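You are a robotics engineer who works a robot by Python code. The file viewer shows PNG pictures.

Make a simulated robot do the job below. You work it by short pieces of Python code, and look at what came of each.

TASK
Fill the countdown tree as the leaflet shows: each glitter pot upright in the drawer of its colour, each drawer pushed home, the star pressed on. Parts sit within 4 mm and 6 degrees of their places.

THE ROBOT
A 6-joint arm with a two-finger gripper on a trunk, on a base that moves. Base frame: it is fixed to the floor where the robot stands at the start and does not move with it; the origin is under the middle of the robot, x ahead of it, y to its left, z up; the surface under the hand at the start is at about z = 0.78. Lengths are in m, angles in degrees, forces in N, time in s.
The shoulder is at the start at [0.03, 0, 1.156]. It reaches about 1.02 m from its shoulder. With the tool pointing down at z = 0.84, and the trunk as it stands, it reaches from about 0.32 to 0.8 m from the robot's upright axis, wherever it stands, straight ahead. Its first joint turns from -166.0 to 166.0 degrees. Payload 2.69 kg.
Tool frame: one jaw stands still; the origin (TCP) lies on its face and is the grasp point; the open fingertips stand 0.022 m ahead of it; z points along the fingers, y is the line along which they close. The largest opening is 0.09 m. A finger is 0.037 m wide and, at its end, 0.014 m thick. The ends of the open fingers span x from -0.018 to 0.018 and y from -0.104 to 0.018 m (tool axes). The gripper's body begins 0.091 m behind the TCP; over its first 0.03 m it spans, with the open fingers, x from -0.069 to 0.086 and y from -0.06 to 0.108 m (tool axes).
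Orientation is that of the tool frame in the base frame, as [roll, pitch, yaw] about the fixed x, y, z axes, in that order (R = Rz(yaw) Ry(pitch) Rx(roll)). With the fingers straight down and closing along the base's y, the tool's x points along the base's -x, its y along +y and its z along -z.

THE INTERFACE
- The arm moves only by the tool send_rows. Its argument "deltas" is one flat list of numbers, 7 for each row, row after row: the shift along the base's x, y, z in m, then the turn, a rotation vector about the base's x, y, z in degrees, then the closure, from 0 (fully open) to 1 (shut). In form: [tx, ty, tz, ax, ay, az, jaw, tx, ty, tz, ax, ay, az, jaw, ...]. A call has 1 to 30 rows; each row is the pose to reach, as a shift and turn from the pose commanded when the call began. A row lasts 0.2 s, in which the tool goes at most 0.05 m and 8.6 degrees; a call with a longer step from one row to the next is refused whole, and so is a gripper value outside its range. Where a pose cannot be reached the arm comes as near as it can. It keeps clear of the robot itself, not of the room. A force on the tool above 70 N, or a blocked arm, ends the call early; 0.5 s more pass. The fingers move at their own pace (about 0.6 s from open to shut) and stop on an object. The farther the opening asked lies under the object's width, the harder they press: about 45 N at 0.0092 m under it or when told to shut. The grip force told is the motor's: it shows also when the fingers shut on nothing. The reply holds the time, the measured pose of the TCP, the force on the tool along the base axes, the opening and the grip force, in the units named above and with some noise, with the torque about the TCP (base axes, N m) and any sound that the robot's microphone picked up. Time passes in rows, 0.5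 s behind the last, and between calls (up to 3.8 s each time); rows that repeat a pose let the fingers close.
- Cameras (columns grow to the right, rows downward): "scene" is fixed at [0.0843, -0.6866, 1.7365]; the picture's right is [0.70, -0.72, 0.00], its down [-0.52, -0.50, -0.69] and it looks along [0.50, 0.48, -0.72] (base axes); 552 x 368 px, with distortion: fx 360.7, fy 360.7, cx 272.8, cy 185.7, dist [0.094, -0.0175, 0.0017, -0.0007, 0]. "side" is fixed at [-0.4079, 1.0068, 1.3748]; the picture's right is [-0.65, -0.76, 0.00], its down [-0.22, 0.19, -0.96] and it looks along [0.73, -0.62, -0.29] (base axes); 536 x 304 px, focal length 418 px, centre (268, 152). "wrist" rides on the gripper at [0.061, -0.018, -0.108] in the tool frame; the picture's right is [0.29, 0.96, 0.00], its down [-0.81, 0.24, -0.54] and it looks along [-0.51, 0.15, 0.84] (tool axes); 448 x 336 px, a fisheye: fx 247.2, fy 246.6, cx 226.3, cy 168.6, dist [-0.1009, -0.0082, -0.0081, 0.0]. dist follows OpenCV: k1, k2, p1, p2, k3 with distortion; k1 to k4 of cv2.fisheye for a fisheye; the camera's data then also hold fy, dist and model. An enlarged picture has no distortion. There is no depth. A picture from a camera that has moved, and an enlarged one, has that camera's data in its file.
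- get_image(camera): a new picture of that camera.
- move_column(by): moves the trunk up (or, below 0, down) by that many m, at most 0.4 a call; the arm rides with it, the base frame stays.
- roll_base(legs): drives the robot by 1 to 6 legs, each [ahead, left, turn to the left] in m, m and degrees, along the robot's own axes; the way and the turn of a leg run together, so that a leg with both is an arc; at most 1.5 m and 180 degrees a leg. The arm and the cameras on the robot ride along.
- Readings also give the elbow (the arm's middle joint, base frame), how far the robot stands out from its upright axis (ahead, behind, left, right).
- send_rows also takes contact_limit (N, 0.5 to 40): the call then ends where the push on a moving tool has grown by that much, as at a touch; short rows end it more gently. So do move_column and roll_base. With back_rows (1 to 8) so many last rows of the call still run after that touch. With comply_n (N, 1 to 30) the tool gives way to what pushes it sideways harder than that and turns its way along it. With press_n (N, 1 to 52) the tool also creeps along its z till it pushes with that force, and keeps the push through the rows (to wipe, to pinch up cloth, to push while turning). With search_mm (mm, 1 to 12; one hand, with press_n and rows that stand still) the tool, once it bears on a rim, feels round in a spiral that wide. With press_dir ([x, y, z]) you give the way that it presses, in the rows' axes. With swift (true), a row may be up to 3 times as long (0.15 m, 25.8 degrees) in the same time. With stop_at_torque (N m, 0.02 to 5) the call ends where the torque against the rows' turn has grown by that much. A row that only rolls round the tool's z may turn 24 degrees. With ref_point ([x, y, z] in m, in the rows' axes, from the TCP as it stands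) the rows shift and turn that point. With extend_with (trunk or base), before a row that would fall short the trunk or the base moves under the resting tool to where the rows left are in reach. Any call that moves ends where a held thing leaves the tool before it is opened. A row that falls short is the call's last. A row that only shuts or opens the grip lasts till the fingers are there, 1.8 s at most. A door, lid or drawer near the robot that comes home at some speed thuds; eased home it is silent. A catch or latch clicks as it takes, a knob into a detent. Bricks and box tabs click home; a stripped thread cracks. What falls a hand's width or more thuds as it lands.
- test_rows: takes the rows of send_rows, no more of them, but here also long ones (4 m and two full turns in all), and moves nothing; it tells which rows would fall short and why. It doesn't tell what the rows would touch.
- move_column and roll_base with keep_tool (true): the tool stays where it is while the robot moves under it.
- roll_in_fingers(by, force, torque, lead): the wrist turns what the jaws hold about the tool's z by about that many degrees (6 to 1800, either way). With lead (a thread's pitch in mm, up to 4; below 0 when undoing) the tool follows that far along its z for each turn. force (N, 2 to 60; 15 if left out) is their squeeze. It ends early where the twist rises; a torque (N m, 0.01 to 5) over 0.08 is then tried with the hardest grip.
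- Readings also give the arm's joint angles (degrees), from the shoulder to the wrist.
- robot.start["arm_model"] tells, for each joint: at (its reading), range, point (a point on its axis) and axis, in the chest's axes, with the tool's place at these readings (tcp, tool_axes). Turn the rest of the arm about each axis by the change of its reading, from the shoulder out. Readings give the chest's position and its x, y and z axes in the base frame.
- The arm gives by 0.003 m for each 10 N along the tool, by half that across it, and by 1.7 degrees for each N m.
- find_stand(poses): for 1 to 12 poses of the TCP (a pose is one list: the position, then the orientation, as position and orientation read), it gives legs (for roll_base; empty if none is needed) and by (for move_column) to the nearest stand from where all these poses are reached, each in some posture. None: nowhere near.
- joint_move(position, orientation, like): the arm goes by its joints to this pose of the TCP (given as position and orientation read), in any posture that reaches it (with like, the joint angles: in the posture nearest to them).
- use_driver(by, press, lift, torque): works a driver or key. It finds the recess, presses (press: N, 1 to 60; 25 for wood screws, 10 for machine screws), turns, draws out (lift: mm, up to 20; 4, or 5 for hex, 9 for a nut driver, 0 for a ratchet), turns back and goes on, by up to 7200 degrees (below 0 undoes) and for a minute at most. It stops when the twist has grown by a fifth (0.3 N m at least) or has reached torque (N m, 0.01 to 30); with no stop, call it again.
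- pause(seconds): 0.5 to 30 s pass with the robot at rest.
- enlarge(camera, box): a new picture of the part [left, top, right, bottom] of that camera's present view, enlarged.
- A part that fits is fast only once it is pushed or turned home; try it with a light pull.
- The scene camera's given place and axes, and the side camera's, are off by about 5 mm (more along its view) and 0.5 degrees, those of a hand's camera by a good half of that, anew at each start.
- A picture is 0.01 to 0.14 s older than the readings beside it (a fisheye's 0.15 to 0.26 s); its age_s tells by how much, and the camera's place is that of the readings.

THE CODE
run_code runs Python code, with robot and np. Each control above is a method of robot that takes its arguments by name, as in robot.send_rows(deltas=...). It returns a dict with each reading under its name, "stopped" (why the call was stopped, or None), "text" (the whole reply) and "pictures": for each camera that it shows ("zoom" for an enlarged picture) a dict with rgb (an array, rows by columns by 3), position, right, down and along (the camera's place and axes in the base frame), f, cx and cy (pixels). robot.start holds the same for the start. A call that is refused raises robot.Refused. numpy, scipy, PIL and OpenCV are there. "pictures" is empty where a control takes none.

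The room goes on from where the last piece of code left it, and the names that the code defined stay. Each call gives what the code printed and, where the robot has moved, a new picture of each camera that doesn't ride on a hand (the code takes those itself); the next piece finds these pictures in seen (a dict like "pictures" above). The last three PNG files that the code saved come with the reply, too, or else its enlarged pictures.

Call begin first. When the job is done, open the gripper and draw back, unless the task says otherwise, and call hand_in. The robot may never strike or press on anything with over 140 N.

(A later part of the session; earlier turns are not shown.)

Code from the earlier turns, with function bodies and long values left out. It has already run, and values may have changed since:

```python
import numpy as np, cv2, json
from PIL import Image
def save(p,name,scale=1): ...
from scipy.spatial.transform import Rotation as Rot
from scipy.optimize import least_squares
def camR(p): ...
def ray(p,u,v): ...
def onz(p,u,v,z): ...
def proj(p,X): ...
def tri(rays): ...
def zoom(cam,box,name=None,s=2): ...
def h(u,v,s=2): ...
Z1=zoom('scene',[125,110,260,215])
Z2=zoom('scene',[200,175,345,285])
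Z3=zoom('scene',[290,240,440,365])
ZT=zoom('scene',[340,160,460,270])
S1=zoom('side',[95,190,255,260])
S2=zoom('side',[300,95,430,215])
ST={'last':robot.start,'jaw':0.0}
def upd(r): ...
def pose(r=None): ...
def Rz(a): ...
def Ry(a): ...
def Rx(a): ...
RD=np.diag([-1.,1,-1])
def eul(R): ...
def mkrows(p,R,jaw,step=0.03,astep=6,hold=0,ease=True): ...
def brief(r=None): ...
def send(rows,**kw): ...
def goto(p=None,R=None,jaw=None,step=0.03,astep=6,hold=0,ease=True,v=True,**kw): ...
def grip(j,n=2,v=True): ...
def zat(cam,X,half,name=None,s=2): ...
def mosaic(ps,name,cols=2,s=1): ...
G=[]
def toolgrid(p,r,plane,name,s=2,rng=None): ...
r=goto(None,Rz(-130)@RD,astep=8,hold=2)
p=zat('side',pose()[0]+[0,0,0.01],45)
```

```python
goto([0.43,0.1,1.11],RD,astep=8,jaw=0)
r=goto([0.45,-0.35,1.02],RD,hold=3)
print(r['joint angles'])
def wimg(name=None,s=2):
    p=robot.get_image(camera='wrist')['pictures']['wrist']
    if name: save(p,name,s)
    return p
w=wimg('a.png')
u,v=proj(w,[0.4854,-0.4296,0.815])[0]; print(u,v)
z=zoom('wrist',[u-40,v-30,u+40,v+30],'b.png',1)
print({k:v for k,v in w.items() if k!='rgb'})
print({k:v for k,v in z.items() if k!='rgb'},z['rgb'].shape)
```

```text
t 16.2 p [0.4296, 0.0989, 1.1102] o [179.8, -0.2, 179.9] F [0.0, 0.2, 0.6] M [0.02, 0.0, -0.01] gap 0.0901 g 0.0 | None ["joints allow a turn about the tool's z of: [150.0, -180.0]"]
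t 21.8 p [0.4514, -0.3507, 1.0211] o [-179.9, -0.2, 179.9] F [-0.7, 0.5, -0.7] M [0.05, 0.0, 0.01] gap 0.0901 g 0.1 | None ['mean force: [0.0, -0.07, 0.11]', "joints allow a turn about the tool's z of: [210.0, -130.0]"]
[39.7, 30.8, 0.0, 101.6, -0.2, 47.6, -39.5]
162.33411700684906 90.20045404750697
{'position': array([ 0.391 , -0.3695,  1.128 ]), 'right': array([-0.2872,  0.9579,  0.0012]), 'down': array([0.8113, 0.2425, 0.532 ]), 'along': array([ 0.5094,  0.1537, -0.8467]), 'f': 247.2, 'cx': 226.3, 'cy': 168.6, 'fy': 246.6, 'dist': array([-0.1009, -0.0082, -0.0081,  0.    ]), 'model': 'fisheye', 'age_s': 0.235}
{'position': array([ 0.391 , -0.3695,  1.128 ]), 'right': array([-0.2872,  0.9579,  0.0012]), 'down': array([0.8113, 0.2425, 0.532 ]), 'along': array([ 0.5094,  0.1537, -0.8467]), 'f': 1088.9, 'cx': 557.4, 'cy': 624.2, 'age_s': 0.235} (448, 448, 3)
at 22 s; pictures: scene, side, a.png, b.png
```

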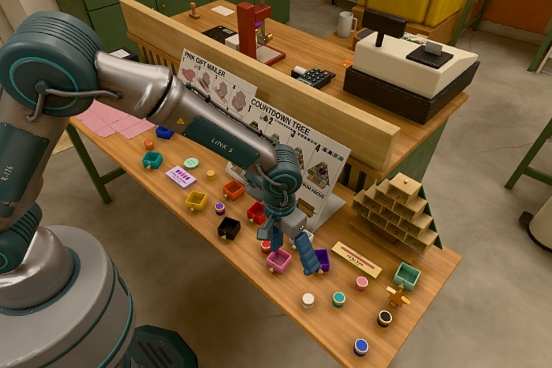

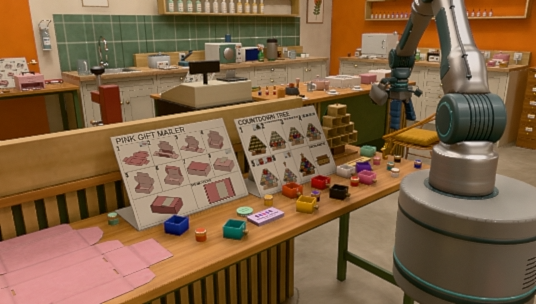

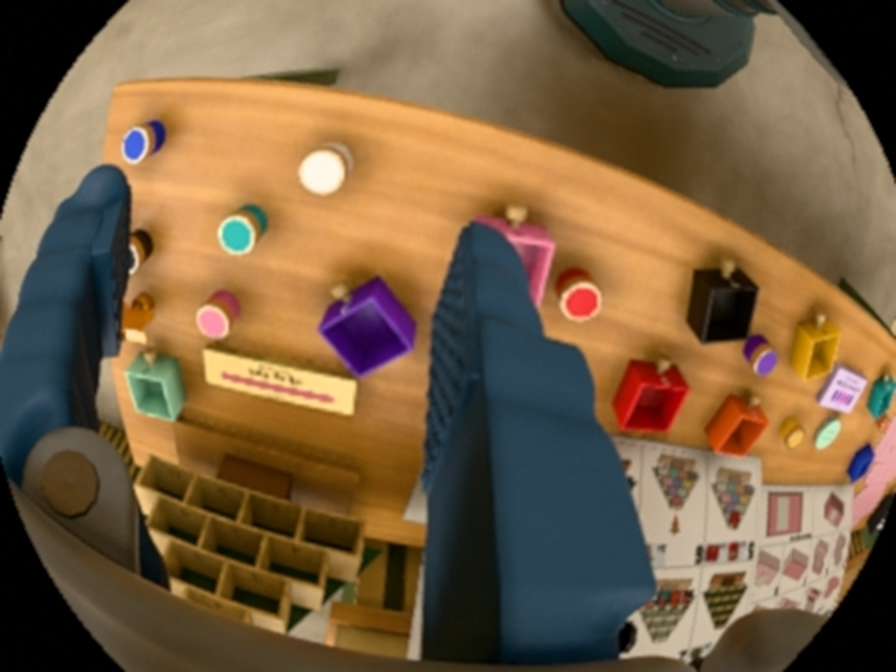

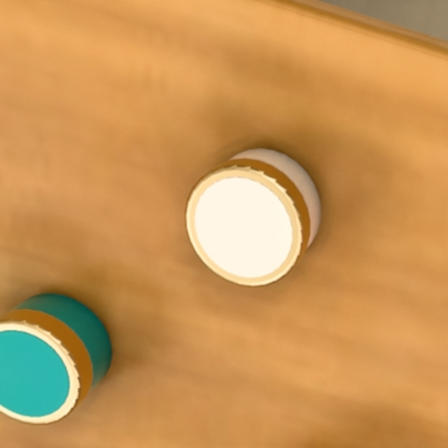

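```python
from scipy import ndimage as ndi
POT={'white':[0.4854,-0.4296,0.815],'blue':[0.4846,-0.6,0.815],'red':[0.5298,-0.2245,0.815],'purple':[0.5281,-0.0053,0.815],'yellow':[0.6103,0.1438,0.815],'orange':[0.5491,0.453,0.815],
'teal':onz(Z3,*h(400,347),0.815),'pink':onz(Z3,*h(539,251),0.815),'black':onz(Z3,*h(673,455),0.815),'mint':[0.8187,0.6051,0.815]}
POT={k:np.array(v,float) for k,v in POT.items()}
def rectify(p,C,ex,ey,half,res):
    hx,hy=(half,half) if np.isscalar(half) else half
    nx=int(round(hx/res)); ny=int(round(hy/res))
    a=np.arange(-nx,nx+1)*res; b=np.arange(-ny,ny+1)*res
    A,B=np.meshgrid(a,b); X=np.array(C)+A[...,None]*np.array(ex)+B[...,None]*np.array(ey)
    uv=proj(p,X.reshape(-1,3)).reshape(len(b),len(a),2).astype(np.float32)
    return cv2.remap(p['rgb'],uv[...,0],uv[...,1],cv2.INTER_CUBIC),X
def lid(p,X0,thr=28):
    im,X=rectify(p,X0,[0,-1,0],[-1,0,0],0.028,0.0002)
    f=cv2.GaussianBlur(im.astype(np.float32),(0,0),1.0); n=im.shape[0]//2
    c=np.median(f[n-8:n+9,n-8:n+9].reshape(-1,3),0)
    m=np.linalg.norm(f-c,axis=2)<thr
    m=ndi.binary_opening(m,iterations=3)
    l,_=ndi.label(m)
    if l[n,n]==0: return None
    m=ndi.binary_fill_holes(l==l[n,n])
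    P=X[m]; C=P.mean(0); rad=np.sqrt(m.sum()/np.pi)*0.0002
    e=m&~ndi.binary_erosion(m); rr=np.linalg.norm(X[e]-C,axis=1)
    return dict(C=C,rad=rad,sd=rr.std(),uv=proj(p,C)[0],col=c,im=im)
def wzoom(w,X,size,name=None,s=1):
    u,v=proj(w,X)[0]; d=np.linalg.norm(np.array(X)-w['position']); hw=max(size/d*247,20)
    b=[max(0,u-hw),max(0,v-hw),min(448,u+hw),min(336,v+hw)]
    return zoom('wrist',b,name,s)
OBS=[]
def meta(p): return {k:v for k,v in p.items() if k!='rgb'}
def collect(names=None):
    r=upd(robot.pause(seconds=0.5)); w=wimg(); out=[]
    for n in names or POT:
        X=POT[n]; c=camR(w)@(X-w['position']); u,v=proj(w,X)[0]
        if c[2]/np.linalg.norm(c)<0.68 or np.linalg.norm(c)>0.5 or not(25<u<423 and 25<v<311): continue
        z=wzoom(w,X,0.04); L=lid(z,X)
        if L and 0.010<L['rad']<0.014 and L['sd']<0.0003:
            OBS.append(dict(cam='wrist',name=n,p=meta(z),uv=L['uv'],pose=pose(r))); out.append((n,np.round((L['C']-X)[:2]*1000,1).tolist(),round(L['rad']*1000,2)))
    print(out)
collect()
for p_,R_ in [([0.47,-0.48,0.93],RD),([0.50,-0.42,0.93],Rz(70)@RD),([0.50,-0.45,0.95],Rz(-70)@RD),([0.52,-0.30,0.93],Rz(-45)@RD),([0.52,-0.45,0.93],Ry(-25)@RD),([0.50,-0.18,0.92],RD)]:
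    goto(p_,R_,astep=8,step=0.04,hold=2,v=False); collect()
```

```text
[('white', [-4.6, -3.4], np.float64(13.19)), ('blue', [-3.8, -1.8], np.float64(12.65)), ('red', [-6.0, -4.9], np.float64(12.91)), ('purple', [-6.3, -7.0], np.float64(12.75)), ('teal', [-6.0, -2.6], np.float64(12.88)), ('pink', [-7.4, -1.8], np.float64(13.1))]
[('blue', [-3.4, -3.8], np.float64(12.81)), ('red', [-5.1, -7.6], np.float64(12.8)), ('teal', [-5.5, -4.9], np.float64(12.88)), ('pink', [-6.9, -4.4], np.float64(13.06)), ('black', [-5.7, -3.9], np.float64(12.93))]
[('white', [3.9, -6.8], np.float64(13.13)), ('teal', [2.4, -6.2], np.float64(12.89)), ('pink', [1.2, -5.8], np.float64(13.09))]
[('white', [-6.2, 3.5], np.float64(13.11)), ('blue', [-5.4, 6.1], np.float64(12.88))]
[('white', [-5.8, 0.6], np.float64(13.15)), ('red', [-6.9, -0.9], np.float64(12.95)), ('teal', [-7.5, 1.8], np.float64(12.73)), ('pink', [-9.1, 2.9], np.float64(13.04)), ('black', [-8.0, 4.3], np.float64(12.85))]
[('white', [-7.2, -4.7], np.float64(12.98)), ('teal', [-9.9, -3.4], np.float64(12.6)), ('black', [-10.8, -0.4], np.float64(12.55))]
[('red', [-5.1, -3.1], np.float64(12.95)), ('purple', [-4.9, -5.5], np.float64(12.84)), ('yellow', [-6.5, -7.5], np.float64(13.05))]
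at 42 s; pictures: scene, side, 094_zoom.png, 095_zoom.png, 096_zoom.png
```

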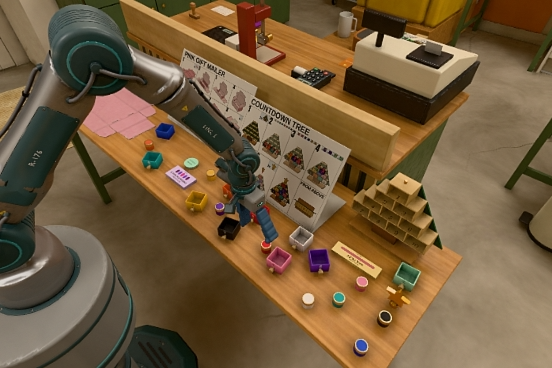

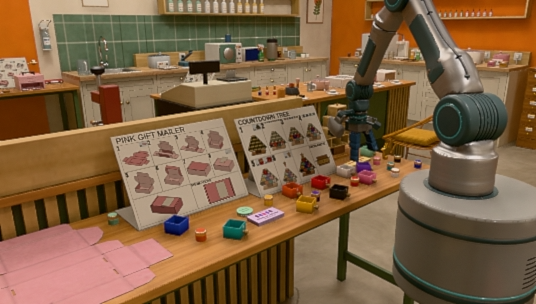

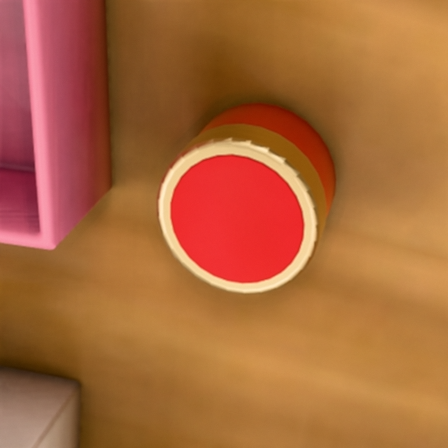

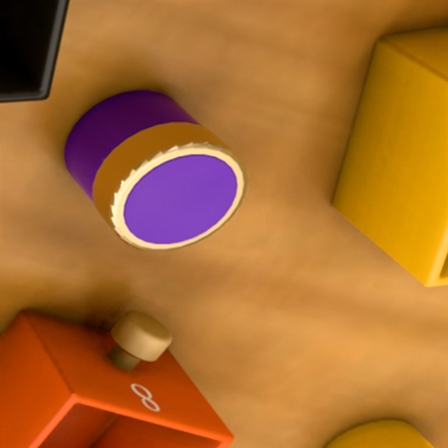

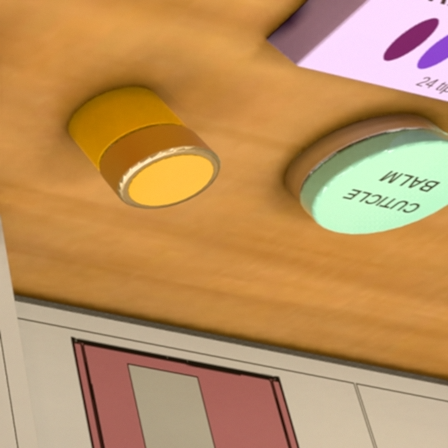

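```python
for p_,R_ in [([0.50,-0.15,0.93],Rz(110)@RD),([0.50,-0.05,0.97],Rz(20)@Rx(20)@RD),([0.53,0.05,0.92],Rz(-40)@RD),([0.53,0.1,0.93],Rz(-110)@RD),([0.50,0.25,1.0],RD),([0.53,0.45,0.95],Rz(25)@RD)]:
    goto(p_,R_,astep=8,step=0.04,hold=2,v=False); collect()
goto([0.45,0.55,1.1],RD,hold=2)
for cam in ['scene','side']:
    for n,X in POT.items():
        z=zat(cam,X,45); L=lid(z,X,thr=24)
        if L: print(cam,n,np.round((L['C']-X)*1000,1),round(L['rad']*1000,2),round(L['sd']*1000,2))
        if L and 0.011<L['rad']<0.014 and L['sd']<(0.0004 if cam=='scene' else 0.0012):
            OBS.append(dict(cam=cam,name=n,p=meta(z),uv=L['uv']))
save(wimg(),'a.png',2)
```

```text
[('purple', [6.7, -5.8], np.float64(12.94)), ('yellow', [5.1, -7.8], np.float64(13.0))]
[('purple', [-2.5, -8.0], np.float64(12.88))]
[('purple', [-4.6, 1.4], np.float64(13.03)), ('yellow', [-6.0, 0.6], np.float64(13.11))]
[('yellow', [-1.6, 6.4], np.float64(12.89))]
[('yellow', [-4.3, -3.3], np.float64(13.13)), ('orange', [-5.2, -5.9], np.float64(13.15))]
[('orange', [-0.5, -6.5], np.float64(13.04))]
t 68.9 p [0.4517, 0.5506, 1.0991] o [-179.8, -0.2, -179.9] F [-0.4, -1.0, -0.1] M [-0.01, 0.02, 0.01] gap 0.0901 g 0.1 | None ['mean force: [-0.15, -0.13, 0.26]', "joints allow a turn about the tool's z of: [120.0, -220.0]"]
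scene white [ 0.5 -0.   0. ] 13.38 0.09
scene blue [ 0.7 -0.2 -0. ] 12.86 0.07
scene red [ 0.7  0.8 -0. ] 12.71 0.09
scene purple [ 1.5  1.7 -0. ] 12.51 0.11
scene yellow [1.9 2.8 0. ] 13.27 0.13
scene orange [ 1.9  3.9 -0. ] 13.01 0.09
scene teal [-0.4 -0.3 -0. ] 12.85 0.07
scene pink [-0.3 -0.1  0. ] 13.24 0.12
scene black [-0.3 -0.7 -0. ] 13.03 0.15
scene mint [ 6.8 13.5 -0. ] 9.61 4.87
side white [ 0.2 -3.9  0. ] 13.25 0.21
side blue [ 1.3 -5.7 -0. ] 10.94 0.59
side red [-1.7 -0.9 -0. ] 11.92 0.28
side purple [-2.7  0.7 -0. ] 12.16 0.2
side yellow [-4.8  1.7 -0. ] 12.93 0.15
side orange [-6.6  1.4 -0. ] 12.8 0.13
side teal [-0.9 -4.1 -0. ] 11.1 0.62
side pink [-2.1 -4.  -0. ] 12.4 0.63
side black [-0.1 -5.9 -0. ] 12.11 0.47
side mint [-9.1  3.1 -0. ] 13.0 0.17
at 69 s; pictures: scene, side, a.png
```

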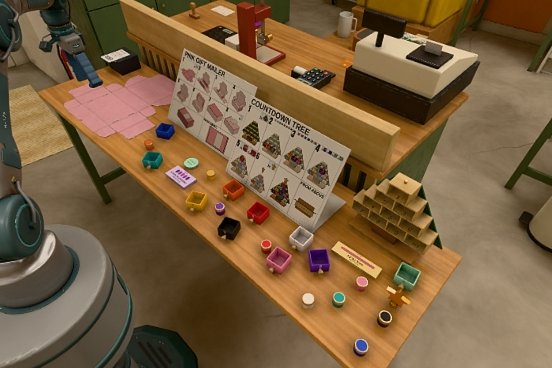

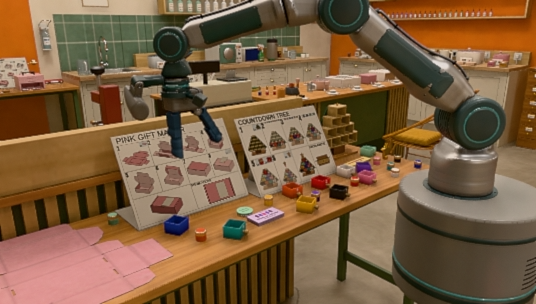

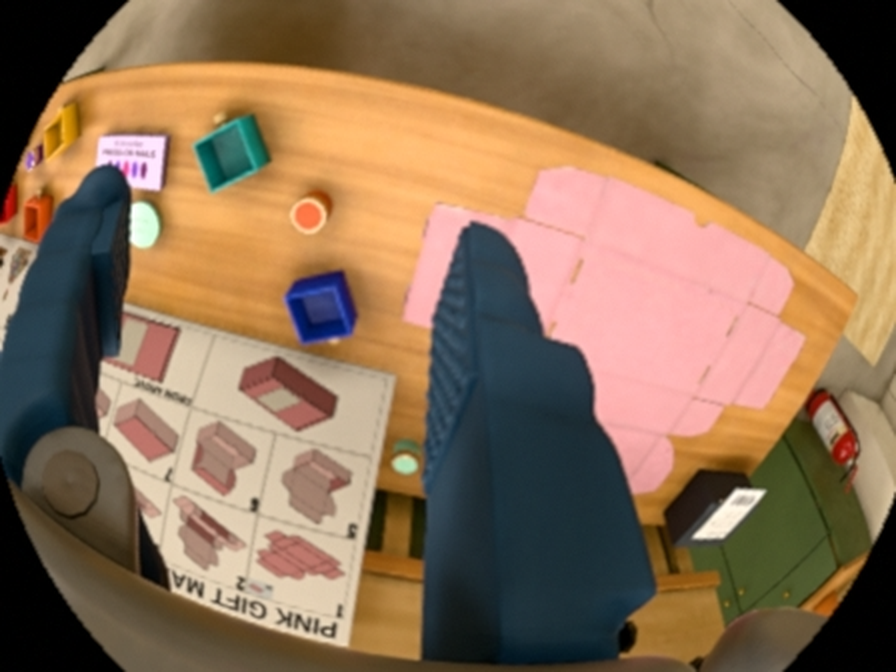

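```python
collect(['mint','orange'])
CAL={'wrist':np.zeros(6),'scene':np.zeros(6),'side':np.zeros(6)}
def fix(p,cam,c=None):
    c=CAL[cam] if c is None else c
    R=camR(p); q=dict(p); q['position']=np.array(p['position'])+R.T@c[:3]
    R2=Rot.from_rotvec(c[3:]).as_matrix()@R
    q['right'],q['down'],q['along']=R2
    return q
def bundle():
    names=list(POT)
    def res(x,full=False):
        cal={'wrist':x[:6],'scene':x[6:12],'side':x[12:18]}; z=x[18]; out=[]
        for o in OBS:
            i=names.index(o['name']); X=np.r_[x[19+2*i:21+2*i],z]
            q=fix(o['p'],o['cam'],cal[o['cam']]); d=np.linalg.norm(X-q['position'])
            e=(proj(q,X)[0]-o['uv'])/q['f']*d*1000
            out.append(e)
        if full: return np.array(out)
        pr=np.r_[x[:3]/0.004,x[3:6]/0.006,x[6:9]/0.007,x[9:12]/0.009,x[12:15]/0.007,x[15:18]/0.009]*0.3
        return np.r_[np.ravel(out),pr]
    x0=np.r_[np.zeros(18),0.815,np.ravel([POT[n][:2] for n in names])]
    s=least_squares(res,x0,x_scale=0.001,loss='soft_l1',f_scale=0.5)
    return s,res(s.x,True),names
s,E,names=bundle()
x=s.x; print(x[:3]*1000,np.degrees(x[3:6]));print(x[6:9]*1000,np.degrees(x[9:12]));print(x[12:15]*1000,np.degrees(x[15:18]));print('z',x[18])
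cov=np.linalg.inv(s.jac.T@s.jac)*0.3**2; print('sd',np.sqrt(np.diag(cov))*1000)
for o,e in zip(OBS,E): print(o['cam'],o['name'],np.round(e,2),end='; ')
print()
for i,n in enumerate(names): print(n,x[19+2*i:21+2*i])
for o in OBS[:40:4]:
    P,R=o['pose']; print(R.T@(o['p']['position']-P), R.T@o['p']['along'])
```

```text
[('orange', [-3.9, -4.3], np.float64(13.06))]
[3.5276 1.4381 7.2156] [ 0.2105  0.1993 -0.1264]
[1.7401 0.0294 8.5772] [ 0.2906  0.0449 -0.119 ]
[ 2.01    3.0814 -0.2315] [ 0.0407  0.157  -0.3356]
z 0.8079629728264182
sd [0.2292 0.4279 0.3818 0.9674 0.6274 0.5065 2.4282 3.1946 0.9901 2.7548 1.9097 1.7209 2.1709 2.6222 2.1619 1.8097 1.4124 1.4971 0.4791 0.1793 0.1915
 0.2081 0.2934 0.1827 0.2352 0.1805 0.2351 0.1581 0.1765 0.2241 0.2529 0.1779 0.1814 0.2083 0.1785 0.2559 0.3051 1.8022 0.9445]
wrist white [-0.3  -0.26]; wrist blue [-0.61 -0.15]; wrist red [-0.43  0.24]; wrist purple [0.43 0.67]; wrist teal [-0.87 -0.17]; wrist pink [-1.31 -0.15]; wrist blue [ 1.17 -0.37]; wrist red [ 1.67 -0.51]; wrist teal [ 0.63 -0.63]; wrist pink [ 0.5  -0.73]; wrist black [ 0.84 -0.77]; wrist white [0.45 0.48]; wrist teal [0.22 0.25]; wrist pink [0.17 0.04]; wrist white [0.66 0.8 ]; wrist blue [0.6 1. ]; wrist white [ 1.37 -0.46]; wrist red [1.06 0.02]; wrist teal [ 1.1  -0.01]; wrist pink [0.77 0.19]; wrist black [0.82 0.11]; wrist white [-0.82 -0.3 ]; wrist teal [-1.13  0.25]; wrist black [-1.56  0.27]; wrist red [-1.12  0.17]; wrist purple [-0.49  0.02]; wrist yellow [-0.24  0.24]; wrist purple [-0.48  0.57]; wrist yellow [-0.31  0.42]; wrist purple [-0.66  0.02]; wrist purple [-1.18 -0.42]; wrist yellow [-1.41 -0.04]; wrist yellow [-0.24 -0.19]; wrist yellow [ 0.14 -0.22]; wrist orange [-0.41  0.53]; wrist orange [ 0.24 -0.67]; scene white [-0.12 -0.05]; scene blue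 [-0.17 -0.26]; scene red [0.16 0.09]; scene purple [-0.19  0.09]; scene yellow [-0.04  0.  ]; scene orange [ 0.03 -0.05]; scene teal [ 0.1 -0.1]; scene pink [0.24 0.18]; scene black [0.   0.09]; side white [-0.    0.13]; side red [ 0.08 -0.02]; side purple [0.01 0.13]; side yellow [-0.04  0.1 ]; side orange [ 0.03 -0.14]; side teal [ 0.05 -0.1 ]; side pink [-0.35 -0.12]; side black [0.18 0.03]; side mint [0. 0.]; wrist orange [ 0.59 -0.12]; 
white [ 0.4862 -0.4294]
blue [ 0.4857 -0.5995]
red [ 0.5307 -0.2246]
purple [ 0.5295 -0.0051]
yellow [0.6118 0.1439]
orange [0.551  0.4527]
teal [ 0.547  -0.4872]
pink [ 0.6302 -0.5046]
black [ 0.5889 -0.6028]
mint [0.8239 0.6069]
[ 0.0608 -0.0191 -0.1067] [-0.5122  0.1562  0.8445]
[ 0.0608 -0.0191 -0.1067] [-0.5122  0.1562  0.8445]
[ 0.0595 -0.0187 -0.1074] [-0.5116  0.1515  0.8458]
[ 0.0623 -0.0199 -0.108 ] [-0.5146  0.1538  0.8435]
[ 0.0595 -0.0207 -0.108 ] [-0.5127  0.1573  0.8439]
[ 0.0595 -0.0207 -0.108 ] [-0.5127  0.1573  0.8439]
[ 0.061  -0.0194 -0.1064] [-0.5152  0.1546  0.843 ]
[ 0.062  -0.0187 -0.1079] [-0.5146  0.1551  0.8433]
[ 0.0604 -0.0191 -0.1069] [-0.5124  0.1534  0.845 ]
Traceback (most recent call last):
  File "code11", line 31, in <module>
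    P,R=o['pose']; print(R.T@(o['p']['position']-P), R.T@o['p']['along'])
        ~^^^^^^^^
KeyError: 'pose'
at 69 s; pictures: scene, side, 155_zoom.png
```

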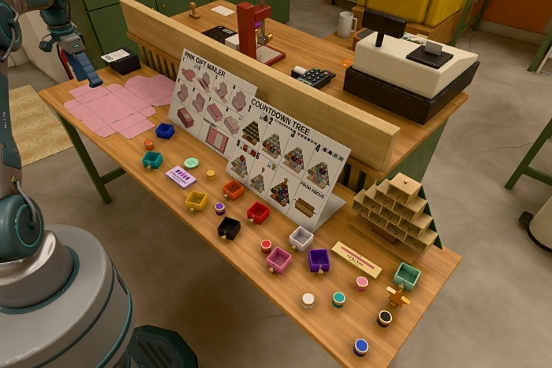

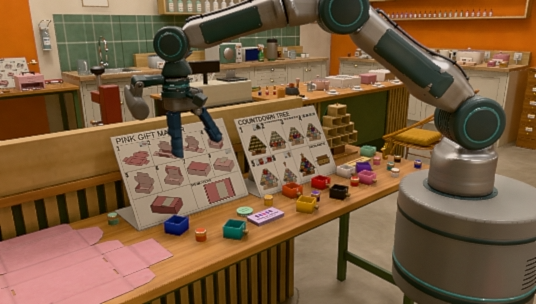

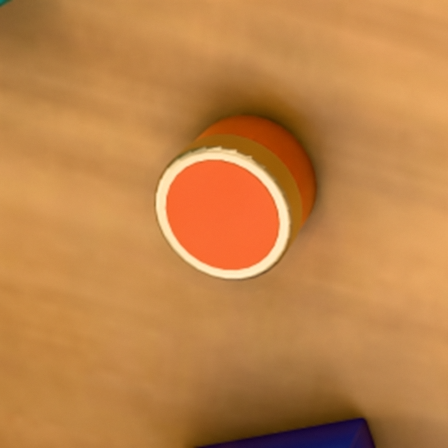

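```python
WO=[o for o in OBS if o['cam']=='wrist']
seen_=set()
for o in WO:
    P,R=o['pose']; k=tuple(P)
    if k in seen_: continue
    seen_.add(k); print(P,eul(R).round(1),(R.T@(o['p']['position']-P)*1000).round(1), Rot.from_matrix(camR(o['p'])@R).as_rotvec(degrees=True).round(2))
MT=np.mean([o['pose'][1].T@(o['p']['position']-o['pose'][0]) for o in WO],0)
MR=Rot.from_matrix([camR(o['p'])@o['pose'][1] for o in WO]).mean().as_matrix()
def reposed(p,ps):
    P,R=ps; q=dict(p); q['position']=P+R@MT; q['right'],q['down'],q['along']=MR@R.T; return q
for o in WO:
    o.setdefault('p0',o['p']); o['p']=reposed(o['p0'],o['pose'])
s,E,names=bundle()
x=s.x; print(x[:3]*1000,np.degrees(x[3:6]));print(x[6:9]*1000,np.degrees(x[9:12]));print(x[12:15]*1000,np.degrees(x[15:18]));print('z',x[18])
for o,e in zip(OBS,E): print(o['cam'],o['name'],np.round(e,2),end='; ')
print()
for i in range(5):
    r=upd(robot.pause(seconds=0.5)); w=wimg(); print(r['position'],r['orientation'],w['position'],w['along'],r['joint angles'],r['robot x, y, heading'],r['chest position'])
```

```text
[ 0.4514 -0.3508  1.0212] [-179.9   -0.2  179.9] [  60.8  -19.1 -106.7] [ 27.87  20.56 -71.18]
[ 0.4676 -0.4796  0.9283] [180.    0.2 180. ] [  59.5  -18.7 -107.4] [ 27.62  20.68 -71.3 ]
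[ 0.502  -0.4196  0.9294] [ 180.     0.1 -109.9] [  62.3  -19.9 -108. ] [ 27.89  20.75 -71.33]
[ 0.5    -0.4503  0.9513] [179.9  -0.5 110.1] [  61.1  -20.  -106.7] [ 27.81  20.73 -71.04]
[ 0.5183 -0.2996  0.9287] [-179.9    0.3  134.7] [  59.5  -20.7 -108. ] [ 27.97  20.54 -71.21]
[ 0.5219 -0.4501  0.933 ] [179.7  24.9 180. ] [  62.8  -18.2 -106.3] [ 27.75  20.86 -71.11]
[ 0.4988 -0.1792  0.9197] [-179.6    0.1 -179.9] [  61.   -19.4 -106.4] [ 27.95  20.76 -71.29]
[ 0.5009 -0.1509  0.9282] [179.8   0.1 -70.2] [  62.   -18.7 -107.9] [ 27.93  20.73 -71.21]
[ 0.5009 -0.0499  0.9699] [ 160.1   -0.  -159.6] [  61.7  -19.5 -108.4] [ 27.88  20.55 -71.19]
[0.5295 0.0497 0.92  ] [-179.8   -0.2  140. ] [  60.6  -18.  -108. ] [ 27.89  20.62 -71.23]
[0.5302 0.1006 0.9296] [179.7   0.3  69.9] [  60.4  -19.1 -106.9] [ 27.73  20.68 -71.19]
[0.499  0.2496 0.9999] [-179.9   -0.1  179.7] [  61.9  -18.1 -108.4] [ 27.81  20.69 -70.99]
[0.5291 0.4482 0.9512] [ 179.8    0.1 -154.8] [  60.6  -18.7 -107.7] [ 27.86  20.74 -71.04]
[0.4518 0.5505 1.099 ] [-179.8   -0.2 -179.9] [  61.9  -18.3 -107.5] [ 27.87  20.72 -71.17]
[3.381  3.2683 4.7897] [ 0.1411  0.1015 -0.1333]
[-0.2842 -2.6261  7.0726] [ 0.3189 -0.0283 -0.095 ]
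[1.7276 0.2678 1.1631] [ 0.0592  0.1408 -0.318 ]
z 0.81075584418979
wrist white [ 0.82 -0.26]; wrist blue [ 0.65 -0.26]; wrist red [ 0.67 -0.21]; wrist purple [0.23 0.06]; wrist teal [ 0.73 -0.44]; wrist pink [ 0.84 -0.67]; wrist blue [0.38 0.28]; wrist red [-0.22 -0.21]; wrist teal [ 0.6 -0.1]; wrist pink [ 0.81 -0.51]; wrist black [ 0.78 -0.13]; wrist white [-0.13  0.01]; wrist teal [-0.25 -0.58]; wrist pink [-0.43 -0.8 ]; wrist white [-0.38 -0.21]; wrist blue [-0.55  0.77]; wrist white [0.39 0.55]; wrist red [0.32 0.53]; wrist teal [0.07 0.76]; wrist pink [-0.1   0.79]; wrist black [-0.26  1.14]; wrist white [-0.34 -0.2 ]; wrist teal [ 0.03 -0.12]; wrist black [-0.09  0.08]; wrist red [-0.42 -0.04]; wrist purple [-1.96  0.1 ]; wrist yellow [-2.12  0.05]; wrist purple [-0.44  0.7 ]; wrist yellow [-0.83  1.37]; wrist purple [ 0.43 -0.45]; wrist purple [-0.14  0.28]; wrist yellow [-0.21  0.43]; wrist yellow [-1.96  0.05]; wrist yellow [ 0.72 -0.19]; wrist orange [ 0.51 -0.22]; wrist orange [-0.38 -0.06]; scene white [ 0.12 -0.09]; scene blue [0.66 0.22]; scene red [-0.23 -0.02]; scene purple [0.04 0.16]; scene yellow [-0.35  0.14]; scene orange [ 0.34 -0.2 ]; scene teal [-0.   -0.15]; scene pink [-0.45  0.02]; scene black [-0.04 -0.08]; side white [0.05 0.08]; side red [-0.02  0.14]; side purple [0.05 0.09]; side yellow [0.02 0.21]; side orange [-0.01 -0.27]; side teal [ 0.12 -0.11]; side pink [-0.44 -0.06]; side black [ 0.13 -0.08]; side mint [0. 0.]; wrist orange [ 0.17 -0.17]; 
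[0.4518, 0.5505, 1.099] [-179.8, -0.2, -179.9] [0.3903 0.5325 1.2068] [ 0.5108  0.1526 -0.8461] [-52.7, 46.1, 0.0, 60.4, 0.0, 73.5, 52.5] [-0.0032, -0.0009, -0.1] [0.0028, 0.0028, 1.1551]
[0.4518, 0.5505, 1.099] [-179.8, -0.2, -179.9] [0.3903 0.5325 1.2068] [ 0.5108  0.1526 -0.8461] [-52.7, 46.1, 0.0, 60.4, 0.0, 73.5, 52.5] [-0.0032, -0.0009, -0.1] [0.0028, 0.0028, 1.1551]
[0.4518, 0.5505, 1.099] [-179.8, -0.2, -179.9] [0.3903 0.5325 1.2068] [ 0.5109  0.1526 -0.846 ] [-52.7, 46.1, 0.0, 60.4, 0.0, 73.5, 52.5] [-0.0032, -0.0009, -0.1] [0.0028, 0.0028, 1.1551]
[0.4518, 0.5505, 1.099] [-179.8, -0.2, -179.9] [0.3903 0.5325 1.2068] [ 0.5108  0.1526 -0.8461] [-52.7, 46.1, 0.0, 60.4, 0.0, 73.5, 52.5] [-0.0032, -0.0009, -0.1] [0.0028, 0.0028, 1.1551]
[0.4518, 0.5505, 1.099] [-179.8, -0.2, -179.9] [0.3903 0.5325 1.2068] [ 0.5108  0.1526 -0.846 ] [-52.7, 46.1, 0.0, 60.4, 0.0, 73.5, 52.5] [-0.0032, -0.0009, -0.1] [0.0028, 0.0028, 1.1551]
at 72 s; pictures: scene, side
```

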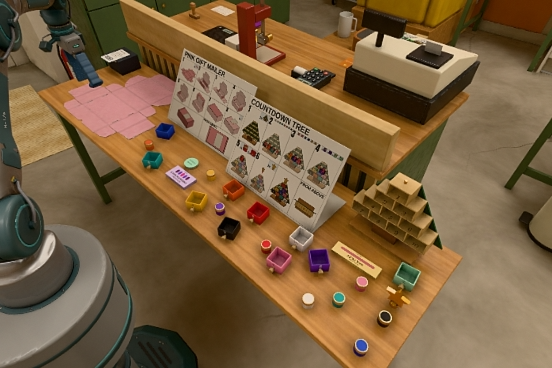

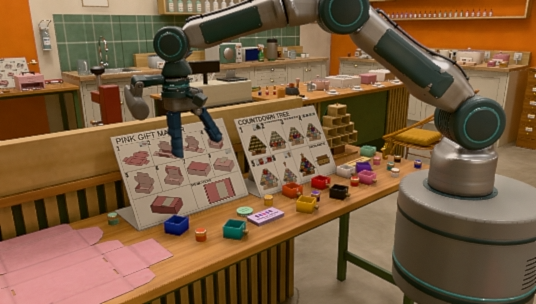

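```python
TG=[([0.45,-0.35,1.02],RD),([0.47,-0.48,0.93],RD),([0.50,-0.42,0.93],Rz(70)@RD),([0.50,-0.45,0.95],Rz(-70)@RD),([0.52,-0.30,0.93],Rz(-45)@RD),([0.52,-0.45,0.93],Ry(-25)@RD),([0.50,-0.18,0.92],RD),([0.50,-0.15,0.93],Rz(110)@RD),([0.50,-0.05,0.97],Rz(20)@Rx(20)@RD),([0.53,0.05,0.92],Rz(-40)@RD),([0.53,0.1,0.93],Rz(-110)@RD),([0.50,0.25,1.0],RD),([0.53,0.45,0.95],Rz(25)@RD),([0.45,0.55,1.1],RD)]
keys=[];RDG=[];CAMP=[]
for o in WO:
    k=tuple(o['pose'][0])
    if k not in keys:
        keys.append(k);RDG.append(o['pose'])
        Rc=camR(o['p0']).T@MR; Rc=Rot.from_matrix(Rc).as_matrix(); CAMP.append((o['p0']['position']-Rc@MT,Rc))
    o['k']=keys.index(k)
CM=[(np.array(TG[0][0]),TG[0][1])]
for k in range(1,len(TG)):
    CM.append((CM[-1][0]+TG[k][0]-RDG[k-1][0], TG[k][1]@RDG[k-1][1].T@CM[-1][1]))
dp=np.mean([a[0]-b[0] for a,b in zip(RDG,CM)],0); dR=Rot.from_matrix([b[1].T@a[1] for a,b in zip(RDG,CM)]).mean().as_matrix()
CM=[(p+dp,R@dR) for p,R in CM]
rv=lambda A,B:Rot.from_matrix(A@B.T).as_rotvec(degrees=True)
for a,b,c in zip(RDG,CM,CAMP): print(((a[0]-b[0])*1000).round(1),((c[0]-b[0])*1000).round(1),rv(a[1],b[1]).round(2),rv(c[1],b[1]).round(2))
def blend(w):
    out=[]
    for a,b,c in zip(RDG,CM,CAMP):
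        out.append((w[0]*a[0]+w[1]*b[0]+w[2]*c[0],Rot.from_matrix([a[1],b[1],c[1]]).mean(weights=w).as_matrix()))
    return out
for w in [(1,0,0),(0,1,0),(0,0,1),(.5,0,.5),(.5,.5,0),(0,.5,.5),(1/3,1/3,1/3),(.15,.7,.15)]:
    B=blend(w)
    for o in WO: o['p']=reposed(o['p0'],B[o['k']])
    s,E,names=bundle(); m=np.array([o['cam']=='wrist' for o in OBS])
    print(np.round(w,2),'rms',np.sqrt((E[m]**2).mean()).round(3),np.sqrt((E[~m]**2).mean()).round(3),(s.x[:3]*1000).round(1),np.degrees(s.x[3:6]).round(2),s.x[18].round(4))
```

```text
[ 0.7 -0.5  1.2] [ 0.7 -0.2  0.5] [-0.03  0.07 -0.01] [0.04 0.13 0.04]
[-1.7 -0.1 -0.5] [-0.5 -0.  -0.6] [-0.03 -0.13 -0.01] [-0.18  0.   -0.12]
[ 0.3  0.3 -1.1] [ 0.6 -1.1 -0.3] [ 0.2  -0.11  0.09] [ 0.28 -0.11 -0.06]
[ 0.3 -0.   0.2] [-0.5 -0.2 -0.4] [0.28 0.03 0.19] [0.2  0.1  0.32]
[-1.4  0.4 -1.1] [-1.3 -1.4 -0.4] [-0.05  0.   -0.11] [ 0.09 -0.09 -0.08]
[0.5 0.3 1.9] [-0.6  0.9  0.3] [0.29 0.07 0.01] [ 0.11 -0.03 -0.05]
[-0.7  1.1  1.6] [-0.6  0.8  0.8] [-0.14 -0.03 -0.01] [-0.08 -0.14 -0.11]
[ 0.2  0.2 -0.2] [-0.  -0.9  0.5] [ 0.1   0.1  -0.21] [ 0.17  0.17 -0.23]
[ 1.1  0.3 -0.3] [ 0.4 -0.5  0.7] [-0.02 -0.06  0.16] [0.05 0.02 0.22]
[ 0.6 -0.  -0.3] [1.6 0.8 0.4] [-0.05  0.31  0.16] [0.01 0.28 0.15]
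[ 0.8  0.6 -0.7] [ 0.6  0.2 -1.2] [-0.11 -0.03  0.07] [-0.03  0.04  0.06]
[-0.2  0.2 -0.8] [-1.2  1.3  0.2] [-0.04  0.01 -0.23] [-0.12 -0.02 -0.04]
[-1.1 -1.6  0.4] [-0.9 -0.9  0.8] [ 0.19 -0.01 -0.03] [ 0.17 -0.12  0.1 ]
[ 0.7 -1.1 -0.6] [-0.2 -0.2 -0.3] [-0.04  0.11  0.07] [-0.05  0.05  0.09]
[1 0 0] rms 0.628 0.206 [3.4 3.3 4.8] [ 0.14  0.1  -0.13] 0.8108
[0 1 0] rms 0.644 0.187 [3.1 1.1 6.7] [ 0.25  0.2  -0.2 ] 0.8078
[0 0 1] rms 0.663 0.126 [3.5 1.4 7.2] [ 0.21  0.2  -0.13] 0.8079
[0.5 0.  0.5] rms 0.486 0.12 [3.4 2.4 6. ] [ 0.18  0.13 -0.13] 0.8095
[0.5 0.5 0. ] rms 0.439 0.17 [3.3 2.  5.9] [ 0.23  0.15 -0.16] 0.8092
[0.  0.5 0.5] rms 0.537 0.135 [3.2 1.3 7. ] [ 0.21  0.17 -0.16] 0.8078
[0.33 0.33 0.33] rms 0.427 0.132 [3.3 1.9 6.3] [ 0.21  0.15 -0.15] 0.8088
[0.15 0.7  0.15] rms 0.503 0.158 [3.2 1.5 6.5] [ 0.22  0.18 -0.18] 0.8083
at 72 s; pictures: none, as the robot has not moved
```

```python
B=blend((1/3,1/3,1/3))
for o in WO: o['p']=reposed(o['p0'],B[o['k']])
s,E,names=bundle(); x=s.x
CAL={'wrist':x[:6].copy(),'scene':x[6:12].copy(),'side':x[12:18].copy()}; ZP=x[18]
for i,n in enumerate(names): POT[n]=np.r_[x[19+2*i:21+2*i],ZP]
ST['cmd']=CM[-1]
def ortho(R): return Rot.from_matrix(R).as_matrix()
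def cmd(): return ST['cmd'][0].copy(),ST['cmd'][1].copy()
def mkrows(p,R,jaw,step=0.03,astep=6,hold=0,ease=True):
    p0,R0=cmd()
    d=np.array(p)-p0; rv=Rot.from_matrix(R@R0.T).as_rotvec(degrees=True)
    n=max(np.linalg.norm(d)/step,np.linalg.norm(rv)/astep)
    if ease and n>1:
        k=min(3,int(np.ceil(n/2))); n=int(np.ceil(n))+k
        w=np.ones(n)
        for i in range(k): w[i]=w[-1-i]=(i+1)/(k+1)
        s=np.cumsum(w)/w.sum()
    else:
        n=max(1,int(np.ceil(n))); s=np.arange(1,n+1)/n
    s=list(s)+[1.]*hold
    return [np.r_[d*t,rv*t,jaw] for t in s]
def send(rows,**kw):
    rows=np.array(rows,float); r=upd(robot.send_rows(deltas=[float(x) for x in np.ravel(rows)],**kw))
    p0,R0=cmd(); pc=p0+rows[-1,:3]; Rc=ortho(Rot.from_rotvec(rows[-1,3:6],degrees=True).as_matrix()@R0)
    if r['stopped'] or any(k in kw for k in ('press_n','comply_n')) or np.linalg.norm(pose(r)[0]-pc)>0.006:
        if not r['stopped']: print('note: read-cmd',((pose(r)[0]-pc)*1000).round(1))
        ST['cmd']=pose(r)
    else: ST['cmd']=(pc,Rc)
    return r
def goto(p=None,R=None,jaw=None,step=0.03,astep=6,hold=0,ease=True,v=True,**kw):
    p0,R0=cmd()
    p=p0 if p is None else np.array(p,float); R=R0 if R is None else R
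    if jaw is not None: ST['jaw']=jaw
    for it in range(12):
        rows=mkrows(p,R,ST['jaw'],step,astep,hold,ease)
        r=send(rows[:30],**kw)
        if r['stopped'] or len(rows)-hold<=30: break
    if v or r['stopped']: brief(r)
    return r
def brief(r=None):
    r=r or ST['last']
    extra=[l for l in r['text'].split('\n') if not l.startswith(('clock','position','orientation','force:','moment','finger_gap','grasp_force','joint angles','elbow','trunk travel','robot x','stands out','chest','joints allow'))]
    print('t',r['clock'],'p',r['position'],'o',r['orientation'],'F',r['force'],'M',r['moment'],'gap',r['finger_gap'],'g',r['grasp_force'],'|',r['stopped'] or '',*extra)
def est(w,usecmd=True):
    a=pose(); Rc=ortho(camR(w).T@MR); c=(w['position']-Rc@MT,Rc); L=[a,c]+([cmd()] if usecmd else [])
    return np.mean([q[0] for q in L],0),Rot.from_matrix([q[1] for q in L]).mean().as_matrix()
def wview(name=None,s=2,usecmd=True):
    w=wimg(name,s); ps=est(w,usecmd); ST['est']=ps
    q=fix(reposed(w,ps),'wrist'); q['ps']=ps; return q
def wz(w,X,size,name=None,s=1):
    z=wzoom(w,X,size,name,s); q=fix(reposed(z,w['ps']),'wrist'); q['ps']=w['ps']; return q
def sz(X,half=46,name=None,s=2,cam='scene'):
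    return fix(zat(cam,X,half,name,s),cam)
def draw(p,segs,name=None,s=2,col=(0,255,0),im=None):
    if im is None: im=cv2.resize(p['rgb'],None,fx=s,fy=s,interpolation=cv2.INTER_CUBIC)
    for a,b in segs:
        P=np.linspace(a,b,6); uv=((proj(p,P)+.5)*s-.5)
        cv2.polylines(im,[np.round(uv*16).astype(np.int32)],False,col,1,cv2.LINE_AA,4)
    if name: Image.fromarray(im).save(name)
    return im
print(POT)
goto([0.50,0.3,1.0],RD,v=False)
goto([0.545,0.385,0.90],RD,hold=2)
w=wview()
TE=onz(fix(Z1,'scene'),*h(268,333),0.815); print(TE)
za=wz(w,TE-[0,0,0.015],0.05,'a.png',2)
zb=sz(TE+[0,0.03,-0.015],45,'b.png',2,cam='side')
save(w,'c.png',2)
```

```text
{'white': array([ 0.4861, -0.4293,  0.8088]), 'blue': array([ 0.4855, -0.5995,  0.8088]), 'red': array([ 0.5306, -0.2243,  0.8088]), 'purple': array([ 0.5294, -0.0051,  0.8088]), 'yellow': array([0.6116, 0.1439, 0.8088]), 'orange': array([0.5512, 0.4524, 0.8088]), 'teal': array([ 0.5469, -0.4869,  0.8088]), 'pink': array([ 0.6301, -0.5041,  0.8088]), 'black': array([ 0.5889, -0.6026,  0.8088]), 'mint': array([0.8238, 0.6068, 0.8088])}
t 77.0 p [0.5474, 0.3847, 0.9007] o [-179.9, -0.1, -179.9] F [-0.3, -0.2, 0.2] M [0.03, 0.03, 0.0] gap 0.0901 g 0.0 |  mean force: [0.11, 0.34, -0.15]
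[0.5103 0.3589 0.815 ]
at 77 s; pictures: scene, side, a.png, b.png, c.png
```

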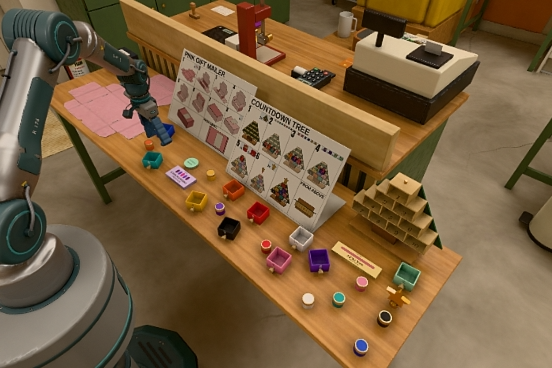

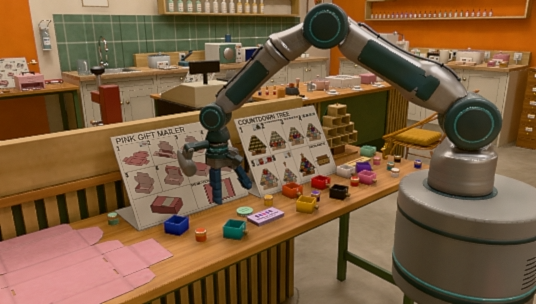

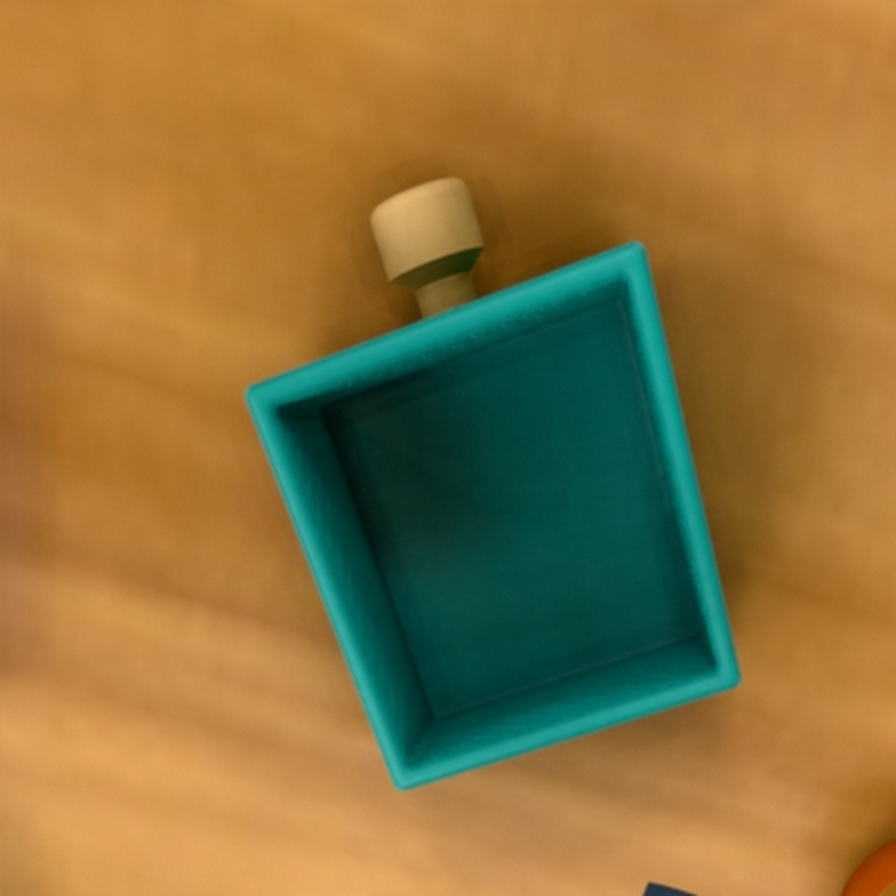

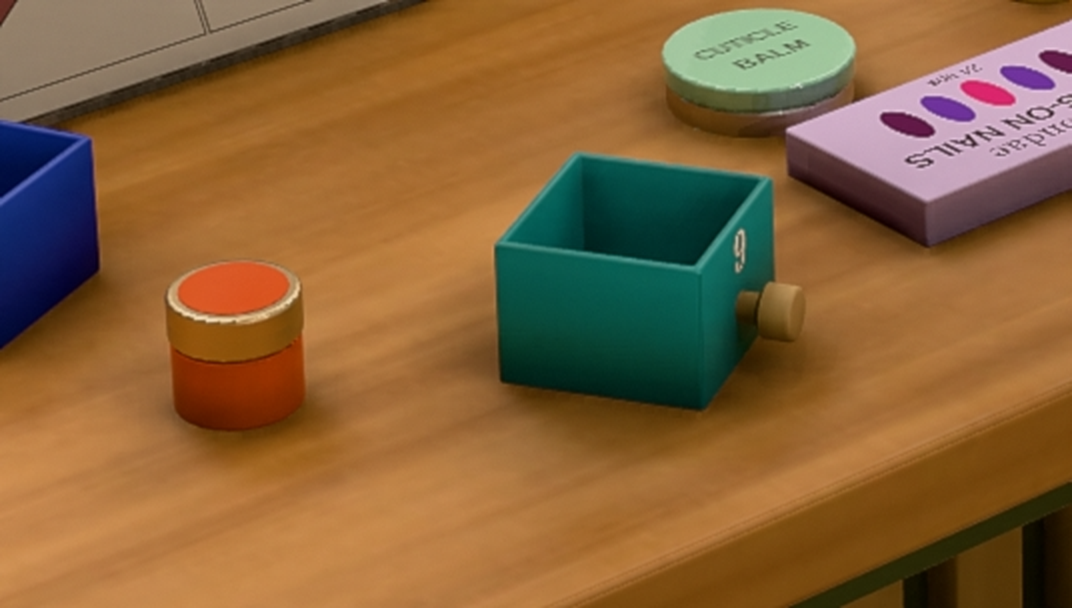

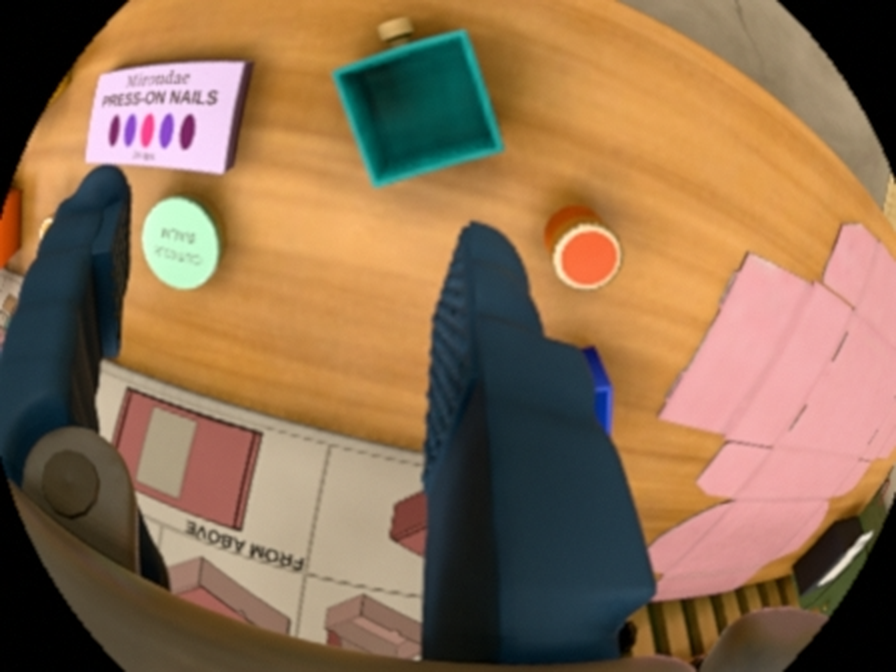

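```python
def edge_obs(p,P,T,rng_mm,ming=3.0):
    # strongest colour edge along the image normal of each model point
    im=p.setdefault('_f',cv2.GaussianBlur(p['rgb'].astype(np.float32),(0,0),0.8)); H,W=im.shape[:2]
    uv=proj(p,P); t=proj(p,P+T*1e-4)-uv; t/=np.linalg.norm(t,axis=1)[:,None]+1e-12; n=np.c_[-t[:,1],t[:,0]]
    sc=np.linalg.norm(P-p['position'],axis=1).mean()/p['f']*1000
    k=max(2.0,rng_mm/sc); s=np.arange(-k-1,k+1.01,0.25)
    prof=0
    for o in (-2,-1,0,1,2):
        Q=(uv[:,None]+s[None,:,None]*n[:,None]+o*t[:,None]).astype(np.float32)
        prof=prof+cv2.remap(im,Q[...,0],Q[...,1],cv2.INTER_CUBIC,borderMode=cv2.BORDER_REPLICATE)/5
    g=np.linalg.norm(prof[:,4:]-prof[:,:-4],axis=2); s2=s[2:-2]
    g=ndi.gaussian_filter1d(g,1.5,axis=1)
    wgt=np.exp(-0.5*(s2/(k*0.9))**2); pk=np.zeros_like(g,bool); pk[:,1:-1]=(g[:,1:-1]>=g[:,2:])&(g[:,1:-1]>=g[:,:-2])
    i=np.clip(np.argmax(g*wgt*pk,1),1,len(s2)-2); ar=np.arange(len(P))
    a,b,c=g[ar,i-1],g[ar,i],g[ar,i+1]; off=np.clip(0.5*(a-c)/(a-2*b+c-1e-9),-1,1)*0.25
    ok=pk[ar,i]&(b>ming)&(uv[:,0]>3)&(uv[:,0]<W-4)&(uv[:,1]>3)&(uv[:,1]<H-4)
    return uv+(s2[i]+off)[:,None]*n,n,ok,sc
def edgefit(pics,model,x0,rngs=(4,2,1,0.7),prior=None,v=False,wts=None):
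    x=np.array(x0,float); xi=x.copy()
    for rg in rngs:
        obs=[]; xr=x.copy()
        for j,p in enumerate(pics):
            P,T=model(x,p,xr); obs.append(edge_obs(p,P,T,rg))
        def res(x,sep=False):
            out=[]
            for j,(p,(q,n,ok,sc)) in enumerate(zip(pics,obs)):
                P,T=model(x,p,xr); out.append((((proj(p,P)-q)*n).sum(1)*sc)[ok]*(1 if wts is None else wts[j]))
            if sep: return out
            if prior is not None: out.append((x-xi)/np.array(prior)*0.3)
            return np.concatenate(out)
        s=least_squares(res,x,loss='cauchy',f_scale=max(0.2,rg/5),x_scale='jac'); x=s.x
    E=res(x,True); info=[(len(e),round(float(np.median(np.abs(e))),2) if len(e) else None,round(float((np.abs(e)<0.4).sum()/len(o[2])),2)) for e,o in zip(E,obs)]
    if v: print('fit',info)
    return x,info
def segpts(segs,n=14,m=0.08):
    t=np.linspace(m,1-m,n)[:,None]
    P=np.concatenate([a+(b-a)*t for a,b in segs]); T=np.concatenate([np.tile((b-a)/np.linalg.norm(b-a),(n,1)) for a,b in segs]); return P,T
def boxsegs(C,R,lo,hi,cam=None,ref=None,kind='sil'):
    lo=np.array(lo);hi=np.array(hi); segs=[]
    if cam is not None:
        C0,R0=ref if ref is not None else (C,R); c=R0.T@(cam-C0)
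        lo0,hi0=(lo,hi) if ref is None else (ST.get('lo0',lo),ST.get('hi0',hi))
    for ax in range(3):
        i,j=[k for k in range(3) if k!=ax]
        for si in (0,1):
            for sj in (0,1):
                if cam is not None:
                    vi=c[i]>hi0[i] if si else c[i]<lo0[i]; vj=c[j]>hi0[j] if sj else c[j]<lo0[j]
                    if kind=='sil' and vi==vj: continue
                    if kind=='vis' and not(vi or vj): continue
                a=lo.copy();b=lo.copy(); b[ax]=hi[ax]
                a[i]=b[i]=hi[i] if si else lo[i]; a[j]=b[j]=hi[j] if sj else lo[j]
                segs.append((C+R@a,C+R@b))
    return segs
cs=[onz(za,*h(*q),0.815) for q in [(245,392),(643,238),(742,683),(400,792)]]; cs=np.array(cs); print(cs,np.linalg.norm(cs-np.roll(cs,1,0),axis=1))
d=(cs[2]+cs[3]-cs[0]-cs[1]); yaw=np.degrees(np.arctan2(d[1],d[0])); print(yaw)
zc=sz(TE,45)
ST['lo0']=np.array([-.026,-.026,0]);ST['hi0']=np.array([.026,.026,.036])
def m1(x,p,xr): return segpts(boxsegs(np.r_[x[0],x[1],x[3]],Rz(x[2]),[-x[4]/2,-x[5]/2,0],[x[4]/2,x[5]/2,x[6]],p['position'],(np.r_[xr[0],xr[1],xr[3]],Rz(xr[2]))))
x,_=edgefit([za,zb,zc],m1,[*cs.mean(0)[:2],yaw,0.779,.053,.053,.036],v=True); print(x)
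segs=boxsegs(np.r_[x[0],x[1],x[3]],Rz(x[2]),[-x[4]/2,-x[5]/2,0],[x[4]/2,x[5]/2,x[6]])
draw(za,segs,'a.png');draw(zb,segs,'b.png');draw(zc,segs,'c.png')
xt=x
```

```text
[[0.5017 0.3256 0.815 ]
 [0.4719 0.3702 0.815 ]
 [0.5168 0.3996 0.815 ]
 [0.5464 0.3551 0.815 ]] [0.0535 0.0537 0.0536 0.0534]
33.32272071609512
fit [(42, 0.18, 0.71), (81, 0.09, 0.87), (82, 0.08, 0.89)]
[ 0.5088  0.3628 33.515   0.7785  0.0534  0.0529  0.0373]
at 77 s; pictures: a.png, b.png, c.png
```

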